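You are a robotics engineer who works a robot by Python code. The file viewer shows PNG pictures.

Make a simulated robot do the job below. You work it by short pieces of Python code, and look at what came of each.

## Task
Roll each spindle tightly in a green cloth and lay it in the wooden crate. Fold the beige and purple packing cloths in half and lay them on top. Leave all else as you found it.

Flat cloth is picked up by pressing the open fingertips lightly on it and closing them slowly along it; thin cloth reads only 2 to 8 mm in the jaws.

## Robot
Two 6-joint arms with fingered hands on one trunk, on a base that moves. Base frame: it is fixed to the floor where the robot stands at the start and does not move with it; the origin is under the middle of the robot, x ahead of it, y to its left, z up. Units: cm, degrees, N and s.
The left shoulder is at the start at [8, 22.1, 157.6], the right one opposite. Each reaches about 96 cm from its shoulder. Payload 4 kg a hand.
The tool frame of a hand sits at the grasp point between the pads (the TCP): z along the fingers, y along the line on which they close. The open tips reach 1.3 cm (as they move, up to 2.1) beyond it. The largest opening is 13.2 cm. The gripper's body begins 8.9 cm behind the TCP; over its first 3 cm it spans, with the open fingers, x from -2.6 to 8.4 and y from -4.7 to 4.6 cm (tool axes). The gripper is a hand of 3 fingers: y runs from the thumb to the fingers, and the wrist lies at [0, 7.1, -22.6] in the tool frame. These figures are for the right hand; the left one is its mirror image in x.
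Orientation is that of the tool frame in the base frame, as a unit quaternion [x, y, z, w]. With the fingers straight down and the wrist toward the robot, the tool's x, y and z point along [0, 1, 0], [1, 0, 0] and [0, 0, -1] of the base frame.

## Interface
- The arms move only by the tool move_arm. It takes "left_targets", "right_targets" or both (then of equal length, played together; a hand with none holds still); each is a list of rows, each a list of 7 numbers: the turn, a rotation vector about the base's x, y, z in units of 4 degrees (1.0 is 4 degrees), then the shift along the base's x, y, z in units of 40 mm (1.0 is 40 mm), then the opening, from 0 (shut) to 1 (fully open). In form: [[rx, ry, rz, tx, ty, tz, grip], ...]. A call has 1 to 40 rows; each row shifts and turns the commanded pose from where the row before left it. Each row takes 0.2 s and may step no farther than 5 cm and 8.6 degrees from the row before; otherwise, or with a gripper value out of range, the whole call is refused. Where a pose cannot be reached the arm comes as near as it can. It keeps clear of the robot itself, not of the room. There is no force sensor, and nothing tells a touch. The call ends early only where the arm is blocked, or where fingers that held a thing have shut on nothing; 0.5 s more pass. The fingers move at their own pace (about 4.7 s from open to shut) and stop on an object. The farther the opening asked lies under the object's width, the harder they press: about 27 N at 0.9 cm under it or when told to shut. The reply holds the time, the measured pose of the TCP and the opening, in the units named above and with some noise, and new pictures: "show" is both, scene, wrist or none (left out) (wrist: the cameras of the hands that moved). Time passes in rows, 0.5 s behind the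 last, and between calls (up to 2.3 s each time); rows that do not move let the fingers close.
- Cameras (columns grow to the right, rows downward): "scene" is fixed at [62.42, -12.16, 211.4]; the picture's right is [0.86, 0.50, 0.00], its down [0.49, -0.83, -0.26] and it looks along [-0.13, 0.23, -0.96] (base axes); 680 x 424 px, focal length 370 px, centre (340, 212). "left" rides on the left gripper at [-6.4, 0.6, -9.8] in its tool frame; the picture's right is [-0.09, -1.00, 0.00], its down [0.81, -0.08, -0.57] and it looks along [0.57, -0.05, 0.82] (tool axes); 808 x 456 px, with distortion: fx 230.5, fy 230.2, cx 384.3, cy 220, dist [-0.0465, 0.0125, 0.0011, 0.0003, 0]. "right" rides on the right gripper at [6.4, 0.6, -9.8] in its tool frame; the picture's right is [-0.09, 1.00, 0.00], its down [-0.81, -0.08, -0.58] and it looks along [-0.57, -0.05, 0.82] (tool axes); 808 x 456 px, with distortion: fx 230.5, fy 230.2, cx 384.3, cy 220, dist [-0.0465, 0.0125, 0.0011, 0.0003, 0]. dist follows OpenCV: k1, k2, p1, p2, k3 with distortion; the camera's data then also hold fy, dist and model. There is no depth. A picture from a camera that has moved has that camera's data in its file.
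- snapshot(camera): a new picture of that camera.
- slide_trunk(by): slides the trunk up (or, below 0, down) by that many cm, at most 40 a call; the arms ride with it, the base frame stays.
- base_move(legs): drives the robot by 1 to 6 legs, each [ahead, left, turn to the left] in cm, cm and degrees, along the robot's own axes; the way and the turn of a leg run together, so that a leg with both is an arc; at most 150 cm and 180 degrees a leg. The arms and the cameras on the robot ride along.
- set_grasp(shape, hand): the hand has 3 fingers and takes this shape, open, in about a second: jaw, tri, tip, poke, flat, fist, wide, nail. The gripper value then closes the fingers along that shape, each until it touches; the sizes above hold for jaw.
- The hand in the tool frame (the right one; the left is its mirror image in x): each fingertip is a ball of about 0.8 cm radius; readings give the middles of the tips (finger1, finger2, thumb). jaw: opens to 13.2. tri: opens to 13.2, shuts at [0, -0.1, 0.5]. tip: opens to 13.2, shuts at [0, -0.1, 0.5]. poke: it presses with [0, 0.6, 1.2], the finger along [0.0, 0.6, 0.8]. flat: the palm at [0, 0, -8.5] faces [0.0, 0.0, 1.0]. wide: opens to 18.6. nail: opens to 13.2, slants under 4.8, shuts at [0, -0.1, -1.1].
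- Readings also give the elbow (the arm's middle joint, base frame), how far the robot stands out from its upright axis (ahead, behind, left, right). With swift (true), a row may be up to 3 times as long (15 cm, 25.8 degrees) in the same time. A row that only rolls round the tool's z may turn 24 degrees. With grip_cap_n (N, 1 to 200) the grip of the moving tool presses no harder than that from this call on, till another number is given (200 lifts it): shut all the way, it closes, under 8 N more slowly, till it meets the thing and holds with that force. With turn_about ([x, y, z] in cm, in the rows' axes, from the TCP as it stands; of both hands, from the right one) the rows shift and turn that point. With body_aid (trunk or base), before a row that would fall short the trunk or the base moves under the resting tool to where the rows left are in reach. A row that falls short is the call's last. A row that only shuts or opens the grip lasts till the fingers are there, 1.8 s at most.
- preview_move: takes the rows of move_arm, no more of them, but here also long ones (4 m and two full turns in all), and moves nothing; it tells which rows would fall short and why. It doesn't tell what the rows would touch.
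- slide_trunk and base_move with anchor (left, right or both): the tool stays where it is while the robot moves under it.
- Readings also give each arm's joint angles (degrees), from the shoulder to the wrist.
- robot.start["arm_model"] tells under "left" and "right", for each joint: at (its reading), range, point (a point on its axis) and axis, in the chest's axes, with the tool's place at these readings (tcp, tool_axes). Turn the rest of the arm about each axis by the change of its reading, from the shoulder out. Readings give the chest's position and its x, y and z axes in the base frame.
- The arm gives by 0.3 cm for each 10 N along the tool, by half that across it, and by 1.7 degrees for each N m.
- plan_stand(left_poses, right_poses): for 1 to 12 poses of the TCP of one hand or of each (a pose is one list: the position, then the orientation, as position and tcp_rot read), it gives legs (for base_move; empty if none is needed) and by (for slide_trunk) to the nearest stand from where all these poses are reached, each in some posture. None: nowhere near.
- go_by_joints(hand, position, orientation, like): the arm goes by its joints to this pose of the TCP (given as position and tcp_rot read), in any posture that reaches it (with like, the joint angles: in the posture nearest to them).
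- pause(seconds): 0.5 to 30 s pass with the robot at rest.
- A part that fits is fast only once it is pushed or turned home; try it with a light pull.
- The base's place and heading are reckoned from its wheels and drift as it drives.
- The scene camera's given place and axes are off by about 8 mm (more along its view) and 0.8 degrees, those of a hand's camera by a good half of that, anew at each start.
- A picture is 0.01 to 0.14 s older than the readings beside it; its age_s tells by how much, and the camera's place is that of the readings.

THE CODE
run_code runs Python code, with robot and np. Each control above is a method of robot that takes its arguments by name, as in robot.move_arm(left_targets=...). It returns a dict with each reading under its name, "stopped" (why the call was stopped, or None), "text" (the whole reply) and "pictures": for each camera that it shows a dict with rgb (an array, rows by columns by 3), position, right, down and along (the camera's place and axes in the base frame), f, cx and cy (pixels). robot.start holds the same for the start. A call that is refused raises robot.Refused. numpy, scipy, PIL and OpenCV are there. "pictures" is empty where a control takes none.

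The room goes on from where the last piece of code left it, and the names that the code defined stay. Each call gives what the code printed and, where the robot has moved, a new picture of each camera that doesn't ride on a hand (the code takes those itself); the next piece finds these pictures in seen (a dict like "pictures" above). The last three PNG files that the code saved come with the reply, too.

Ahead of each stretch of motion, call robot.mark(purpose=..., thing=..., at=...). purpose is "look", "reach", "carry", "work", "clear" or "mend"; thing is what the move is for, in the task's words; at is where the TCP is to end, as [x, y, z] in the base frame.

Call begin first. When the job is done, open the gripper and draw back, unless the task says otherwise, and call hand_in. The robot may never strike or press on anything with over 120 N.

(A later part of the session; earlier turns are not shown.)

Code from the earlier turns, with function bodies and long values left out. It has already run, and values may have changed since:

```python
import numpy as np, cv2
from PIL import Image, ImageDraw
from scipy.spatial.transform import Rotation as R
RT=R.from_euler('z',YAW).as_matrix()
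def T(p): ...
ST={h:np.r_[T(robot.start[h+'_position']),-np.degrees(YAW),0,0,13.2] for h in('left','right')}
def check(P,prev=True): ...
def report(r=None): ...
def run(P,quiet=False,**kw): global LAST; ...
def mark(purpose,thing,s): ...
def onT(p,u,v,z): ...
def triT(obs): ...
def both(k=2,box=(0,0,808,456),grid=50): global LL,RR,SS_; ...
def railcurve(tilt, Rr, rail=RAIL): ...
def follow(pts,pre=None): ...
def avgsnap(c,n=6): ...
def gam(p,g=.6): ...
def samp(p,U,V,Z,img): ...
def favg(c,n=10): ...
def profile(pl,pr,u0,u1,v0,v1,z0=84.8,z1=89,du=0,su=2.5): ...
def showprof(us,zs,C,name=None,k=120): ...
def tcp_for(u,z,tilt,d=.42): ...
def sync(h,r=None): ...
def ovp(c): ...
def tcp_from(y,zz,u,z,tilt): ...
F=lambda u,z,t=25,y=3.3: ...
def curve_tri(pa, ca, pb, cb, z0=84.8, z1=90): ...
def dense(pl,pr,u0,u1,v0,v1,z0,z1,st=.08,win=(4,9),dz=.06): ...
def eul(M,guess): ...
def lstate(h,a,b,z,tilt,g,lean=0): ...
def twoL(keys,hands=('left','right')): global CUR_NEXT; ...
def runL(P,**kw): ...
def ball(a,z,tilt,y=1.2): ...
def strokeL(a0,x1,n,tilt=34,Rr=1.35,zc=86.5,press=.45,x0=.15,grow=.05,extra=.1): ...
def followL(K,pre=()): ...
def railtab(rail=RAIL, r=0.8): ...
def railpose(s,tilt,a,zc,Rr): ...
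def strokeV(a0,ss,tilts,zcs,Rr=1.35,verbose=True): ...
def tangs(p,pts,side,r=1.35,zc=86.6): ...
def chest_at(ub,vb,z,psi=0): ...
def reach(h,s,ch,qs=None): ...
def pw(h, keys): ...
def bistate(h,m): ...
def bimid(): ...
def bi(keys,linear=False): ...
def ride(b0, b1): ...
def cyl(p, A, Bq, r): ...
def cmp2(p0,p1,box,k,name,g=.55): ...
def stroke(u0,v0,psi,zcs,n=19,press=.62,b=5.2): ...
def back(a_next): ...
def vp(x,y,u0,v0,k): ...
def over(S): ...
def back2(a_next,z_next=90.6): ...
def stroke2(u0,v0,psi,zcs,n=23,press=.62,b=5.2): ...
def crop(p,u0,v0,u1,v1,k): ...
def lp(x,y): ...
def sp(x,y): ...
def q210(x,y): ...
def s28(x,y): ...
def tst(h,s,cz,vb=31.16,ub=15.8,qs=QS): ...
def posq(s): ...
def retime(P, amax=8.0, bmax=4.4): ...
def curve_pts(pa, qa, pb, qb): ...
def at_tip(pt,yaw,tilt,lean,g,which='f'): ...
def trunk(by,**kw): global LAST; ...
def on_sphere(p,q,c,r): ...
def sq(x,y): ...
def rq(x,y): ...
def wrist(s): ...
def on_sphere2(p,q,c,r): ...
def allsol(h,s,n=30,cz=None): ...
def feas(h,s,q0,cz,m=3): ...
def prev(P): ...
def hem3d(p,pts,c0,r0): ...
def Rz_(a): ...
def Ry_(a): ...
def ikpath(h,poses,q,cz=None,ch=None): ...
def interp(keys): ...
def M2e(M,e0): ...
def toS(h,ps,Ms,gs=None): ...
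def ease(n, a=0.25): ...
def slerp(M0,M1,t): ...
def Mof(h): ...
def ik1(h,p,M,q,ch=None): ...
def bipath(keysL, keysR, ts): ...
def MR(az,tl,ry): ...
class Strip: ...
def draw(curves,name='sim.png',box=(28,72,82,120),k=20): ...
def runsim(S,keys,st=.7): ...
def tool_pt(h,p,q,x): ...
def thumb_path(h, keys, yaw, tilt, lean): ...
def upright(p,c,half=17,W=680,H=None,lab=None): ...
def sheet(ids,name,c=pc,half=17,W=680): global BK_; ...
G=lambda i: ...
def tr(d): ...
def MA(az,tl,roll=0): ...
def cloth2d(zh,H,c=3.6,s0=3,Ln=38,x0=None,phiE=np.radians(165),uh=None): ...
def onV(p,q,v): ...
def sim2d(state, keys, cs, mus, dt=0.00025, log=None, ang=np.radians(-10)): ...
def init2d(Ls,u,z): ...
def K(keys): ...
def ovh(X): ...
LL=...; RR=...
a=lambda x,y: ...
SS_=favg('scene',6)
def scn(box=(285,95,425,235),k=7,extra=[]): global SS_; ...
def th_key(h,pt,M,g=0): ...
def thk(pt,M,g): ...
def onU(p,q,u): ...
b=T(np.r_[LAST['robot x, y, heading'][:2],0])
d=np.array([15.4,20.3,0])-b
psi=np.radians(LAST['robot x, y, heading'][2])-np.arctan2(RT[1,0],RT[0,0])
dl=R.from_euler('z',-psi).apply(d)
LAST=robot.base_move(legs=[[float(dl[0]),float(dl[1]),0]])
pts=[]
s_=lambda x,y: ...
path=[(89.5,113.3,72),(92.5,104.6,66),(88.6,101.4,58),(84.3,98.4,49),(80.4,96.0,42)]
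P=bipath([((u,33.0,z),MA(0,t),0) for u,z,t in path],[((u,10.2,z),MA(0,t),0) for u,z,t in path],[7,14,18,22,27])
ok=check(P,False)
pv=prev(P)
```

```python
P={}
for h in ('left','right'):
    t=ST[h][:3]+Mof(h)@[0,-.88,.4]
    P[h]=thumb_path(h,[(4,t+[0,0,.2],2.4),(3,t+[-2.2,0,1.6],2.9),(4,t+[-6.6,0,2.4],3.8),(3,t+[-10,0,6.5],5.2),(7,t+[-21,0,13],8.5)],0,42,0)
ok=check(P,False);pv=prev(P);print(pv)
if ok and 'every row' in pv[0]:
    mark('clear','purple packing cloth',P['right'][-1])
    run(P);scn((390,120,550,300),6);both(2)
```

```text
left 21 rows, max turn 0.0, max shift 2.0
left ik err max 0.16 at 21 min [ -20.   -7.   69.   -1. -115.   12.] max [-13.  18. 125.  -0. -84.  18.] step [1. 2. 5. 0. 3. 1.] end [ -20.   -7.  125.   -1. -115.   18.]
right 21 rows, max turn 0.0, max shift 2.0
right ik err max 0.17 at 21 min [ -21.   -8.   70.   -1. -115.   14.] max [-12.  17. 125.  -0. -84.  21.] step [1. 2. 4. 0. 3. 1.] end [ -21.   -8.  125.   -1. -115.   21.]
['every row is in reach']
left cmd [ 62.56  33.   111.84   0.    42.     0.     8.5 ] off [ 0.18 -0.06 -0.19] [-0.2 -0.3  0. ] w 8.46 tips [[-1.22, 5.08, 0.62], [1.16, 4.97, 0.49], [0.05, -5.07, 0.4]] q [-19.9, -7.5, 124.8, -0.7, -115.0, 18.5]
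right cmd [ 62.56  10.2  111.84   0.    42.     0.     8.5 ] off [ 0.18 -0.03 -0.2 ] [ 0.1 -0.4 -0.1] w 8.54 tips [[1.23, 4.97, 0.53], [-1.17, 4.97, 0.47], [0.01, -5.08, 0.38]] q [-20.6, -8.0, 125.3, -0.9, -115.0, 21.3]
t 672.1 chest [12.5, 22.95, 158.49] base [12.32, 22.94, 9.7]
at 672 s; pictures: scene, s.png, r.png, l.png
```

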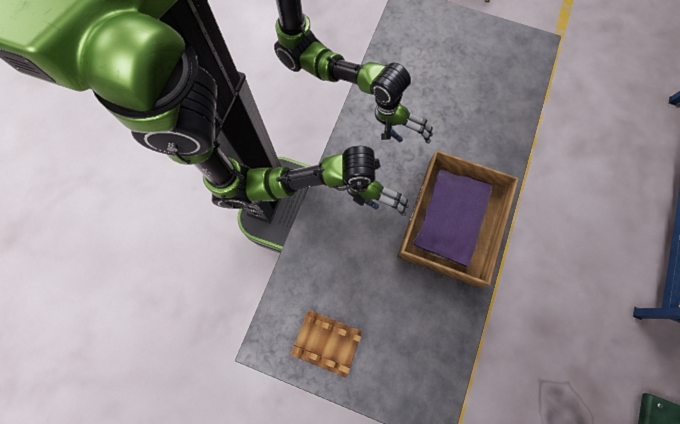

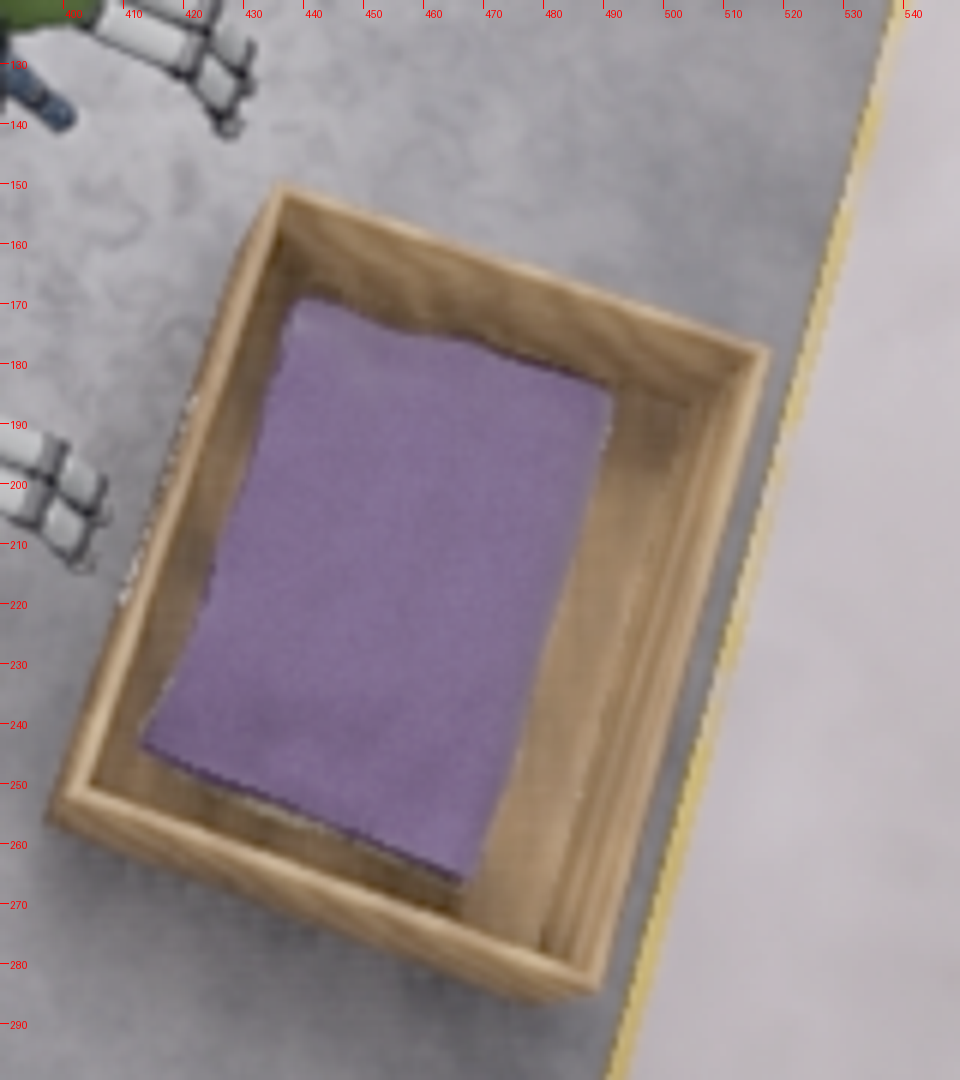

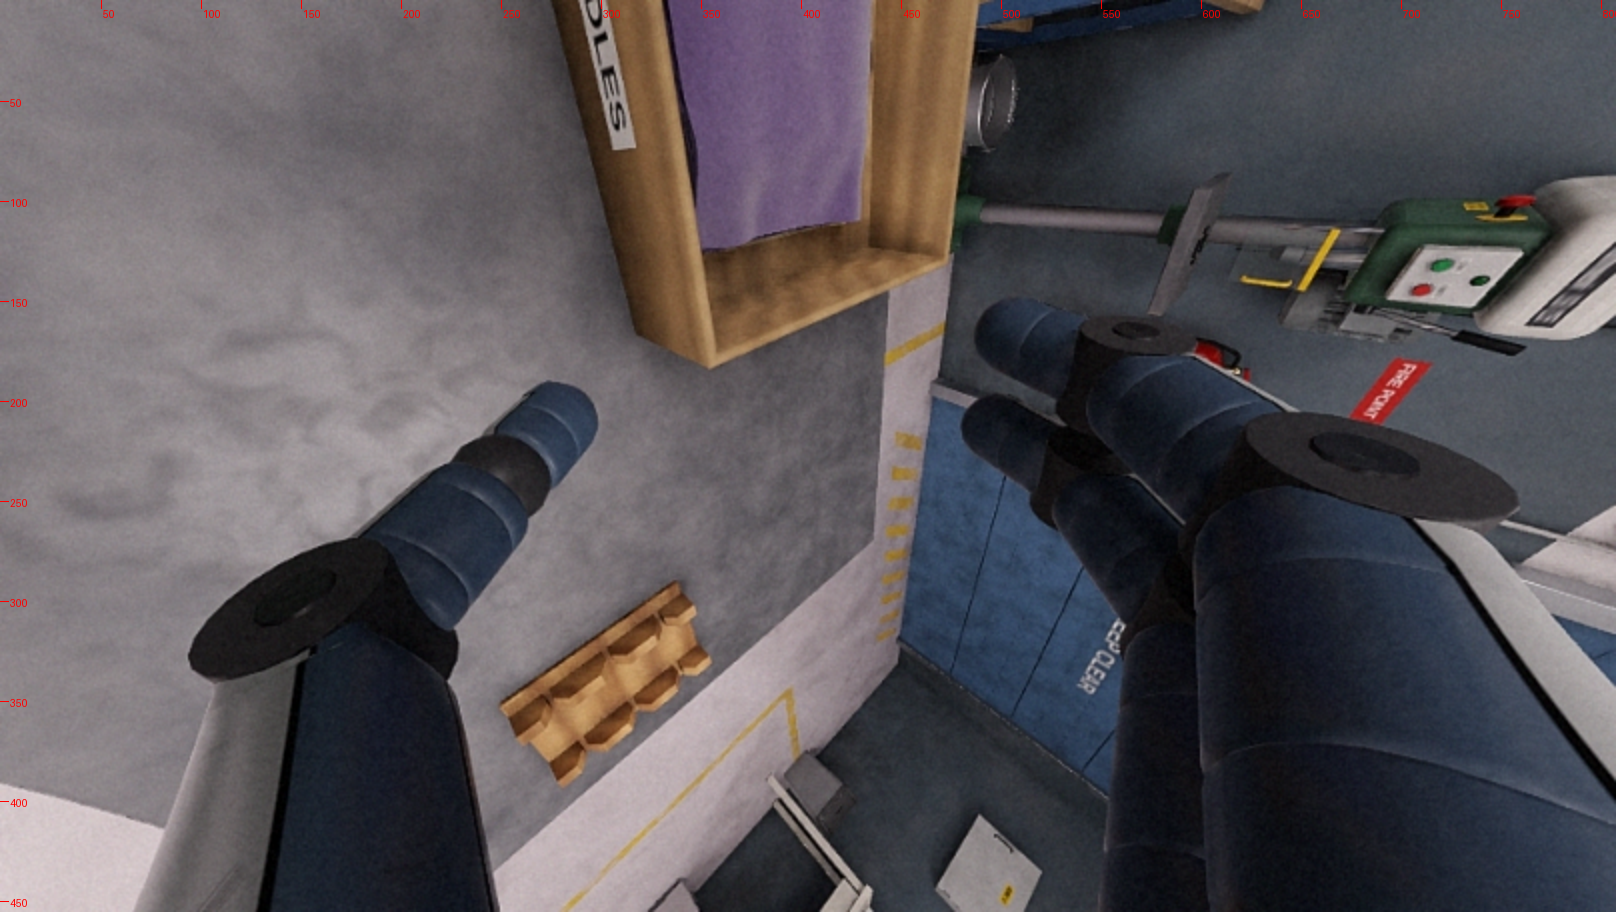

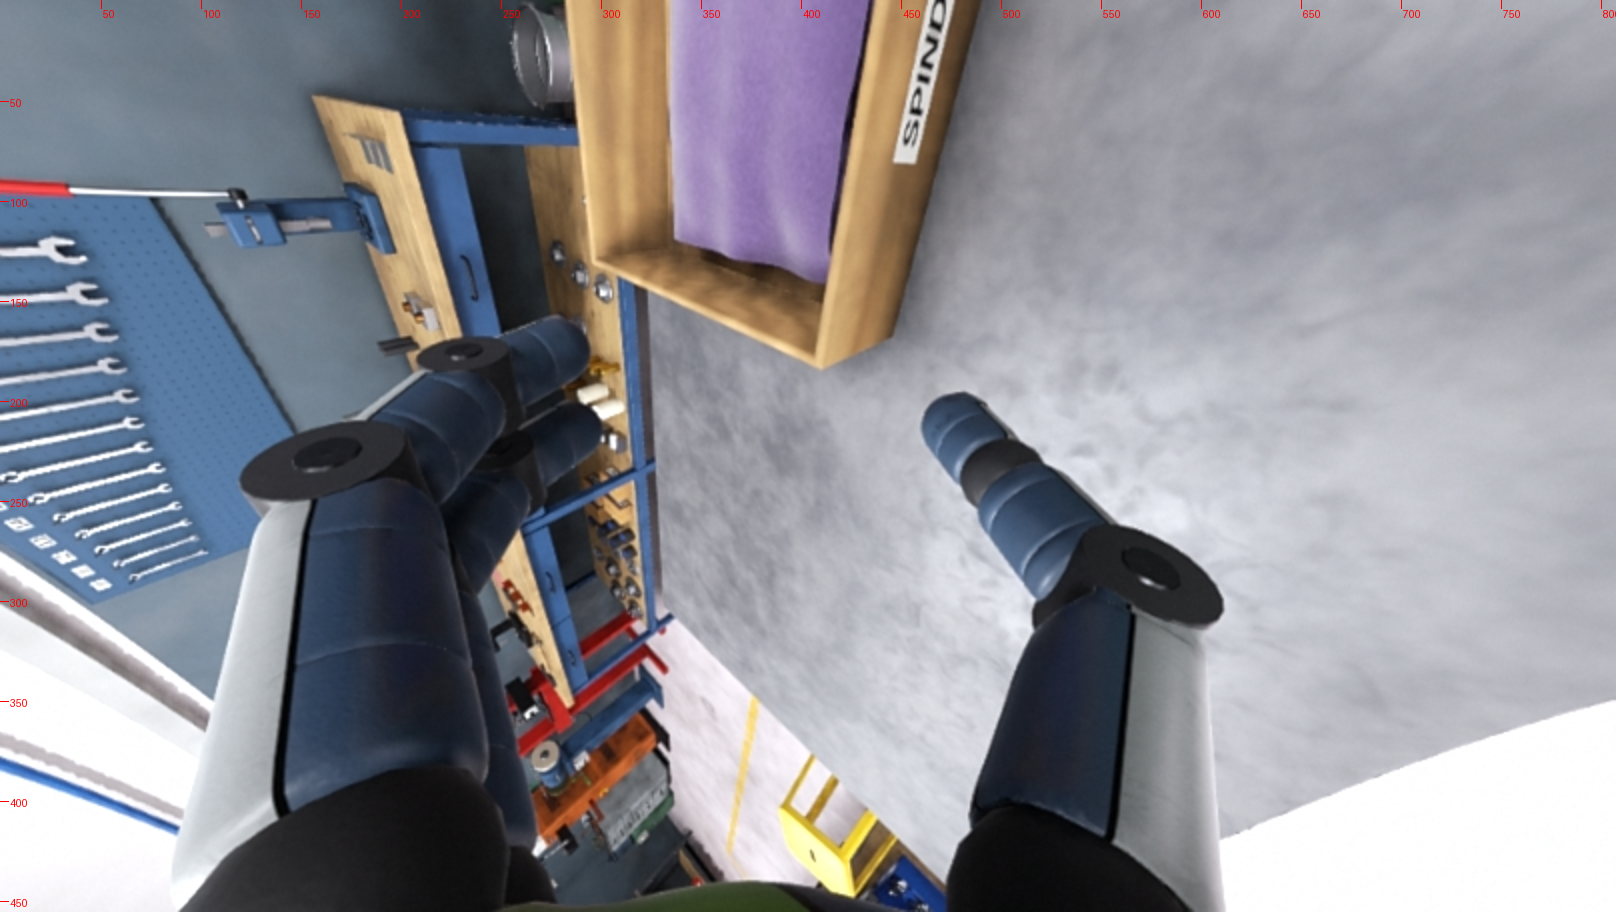

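```python
SS_=favg('scene',6)
s_=lambda x,y:vp(x,y,390,120,6)
C=[onT(SS_,*s_(*q),91).round(1) for q in [(140,745),(298,298),(612,396),(468,884)]];print(C,[round(float(np.linalg.norm(C[i]-C[(i+1)%4])),1) for i in range(4)])
a=robot.start['pictures']['scene']['rgb'];b=SS_['raw']['rgb']
I=Image.new('RGB',(1440,848));I.paste(Image.fromarray(a[:,220:580]).resize((720,848),Image.BICUBIC),(0,0));I.paste(Image.fromarray(b[:,220:580]).resize((720,848),Image.BICUBIC),(720,0));I.save('c.png')
```

```text
[array([75.4,  7.8, 91. ]), array([75.7, 36. , 91. ]), array([94.2, 36.8, 91. ]), array([94.3,  7. , 91. ])] [28.2, 18.5, 29.8, 18.9]
at 672 s; pictures: c.png
```

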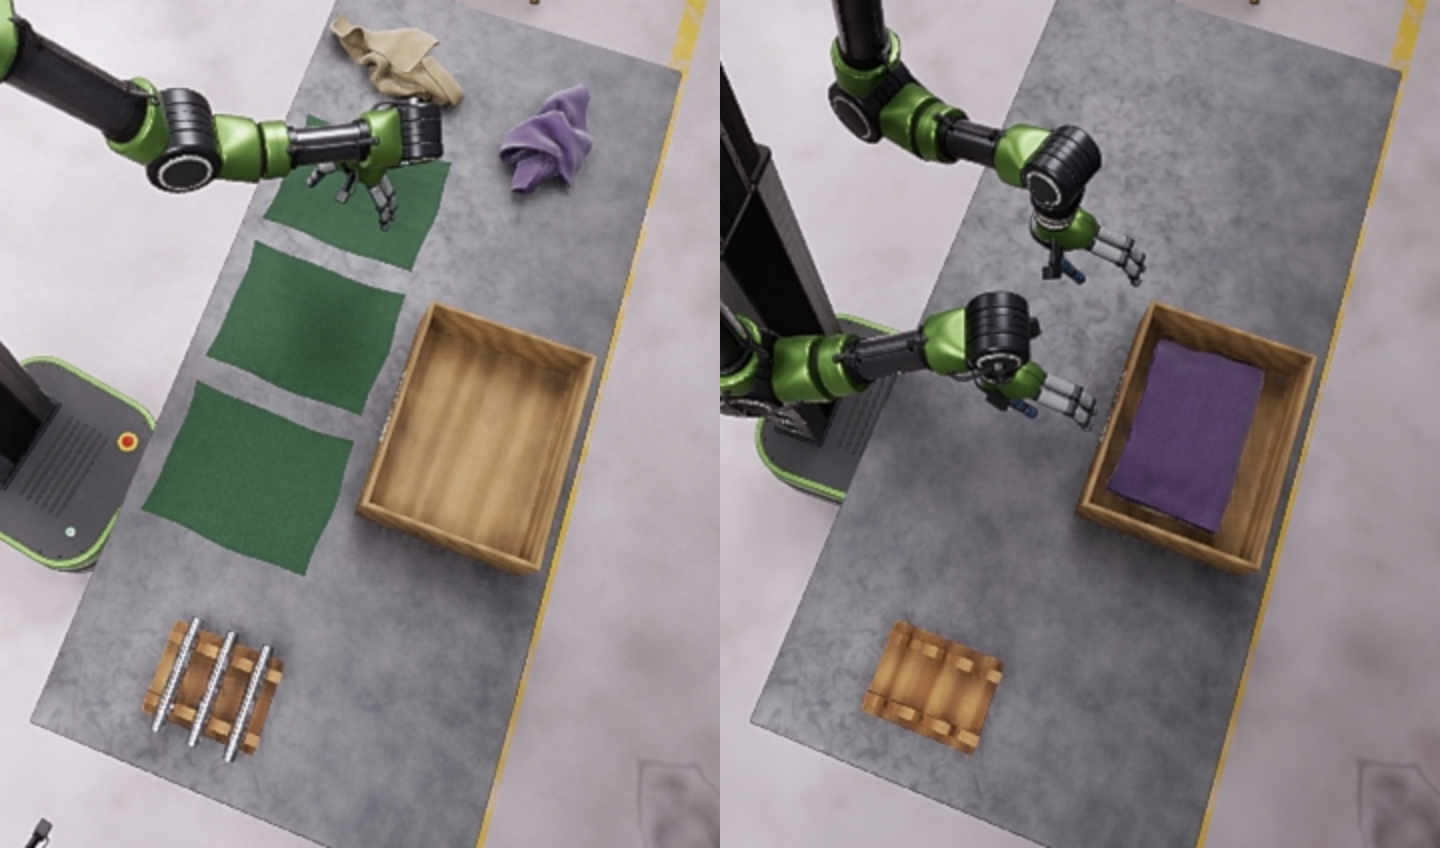

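Request:
hand_in()

```text
Handed in.
```

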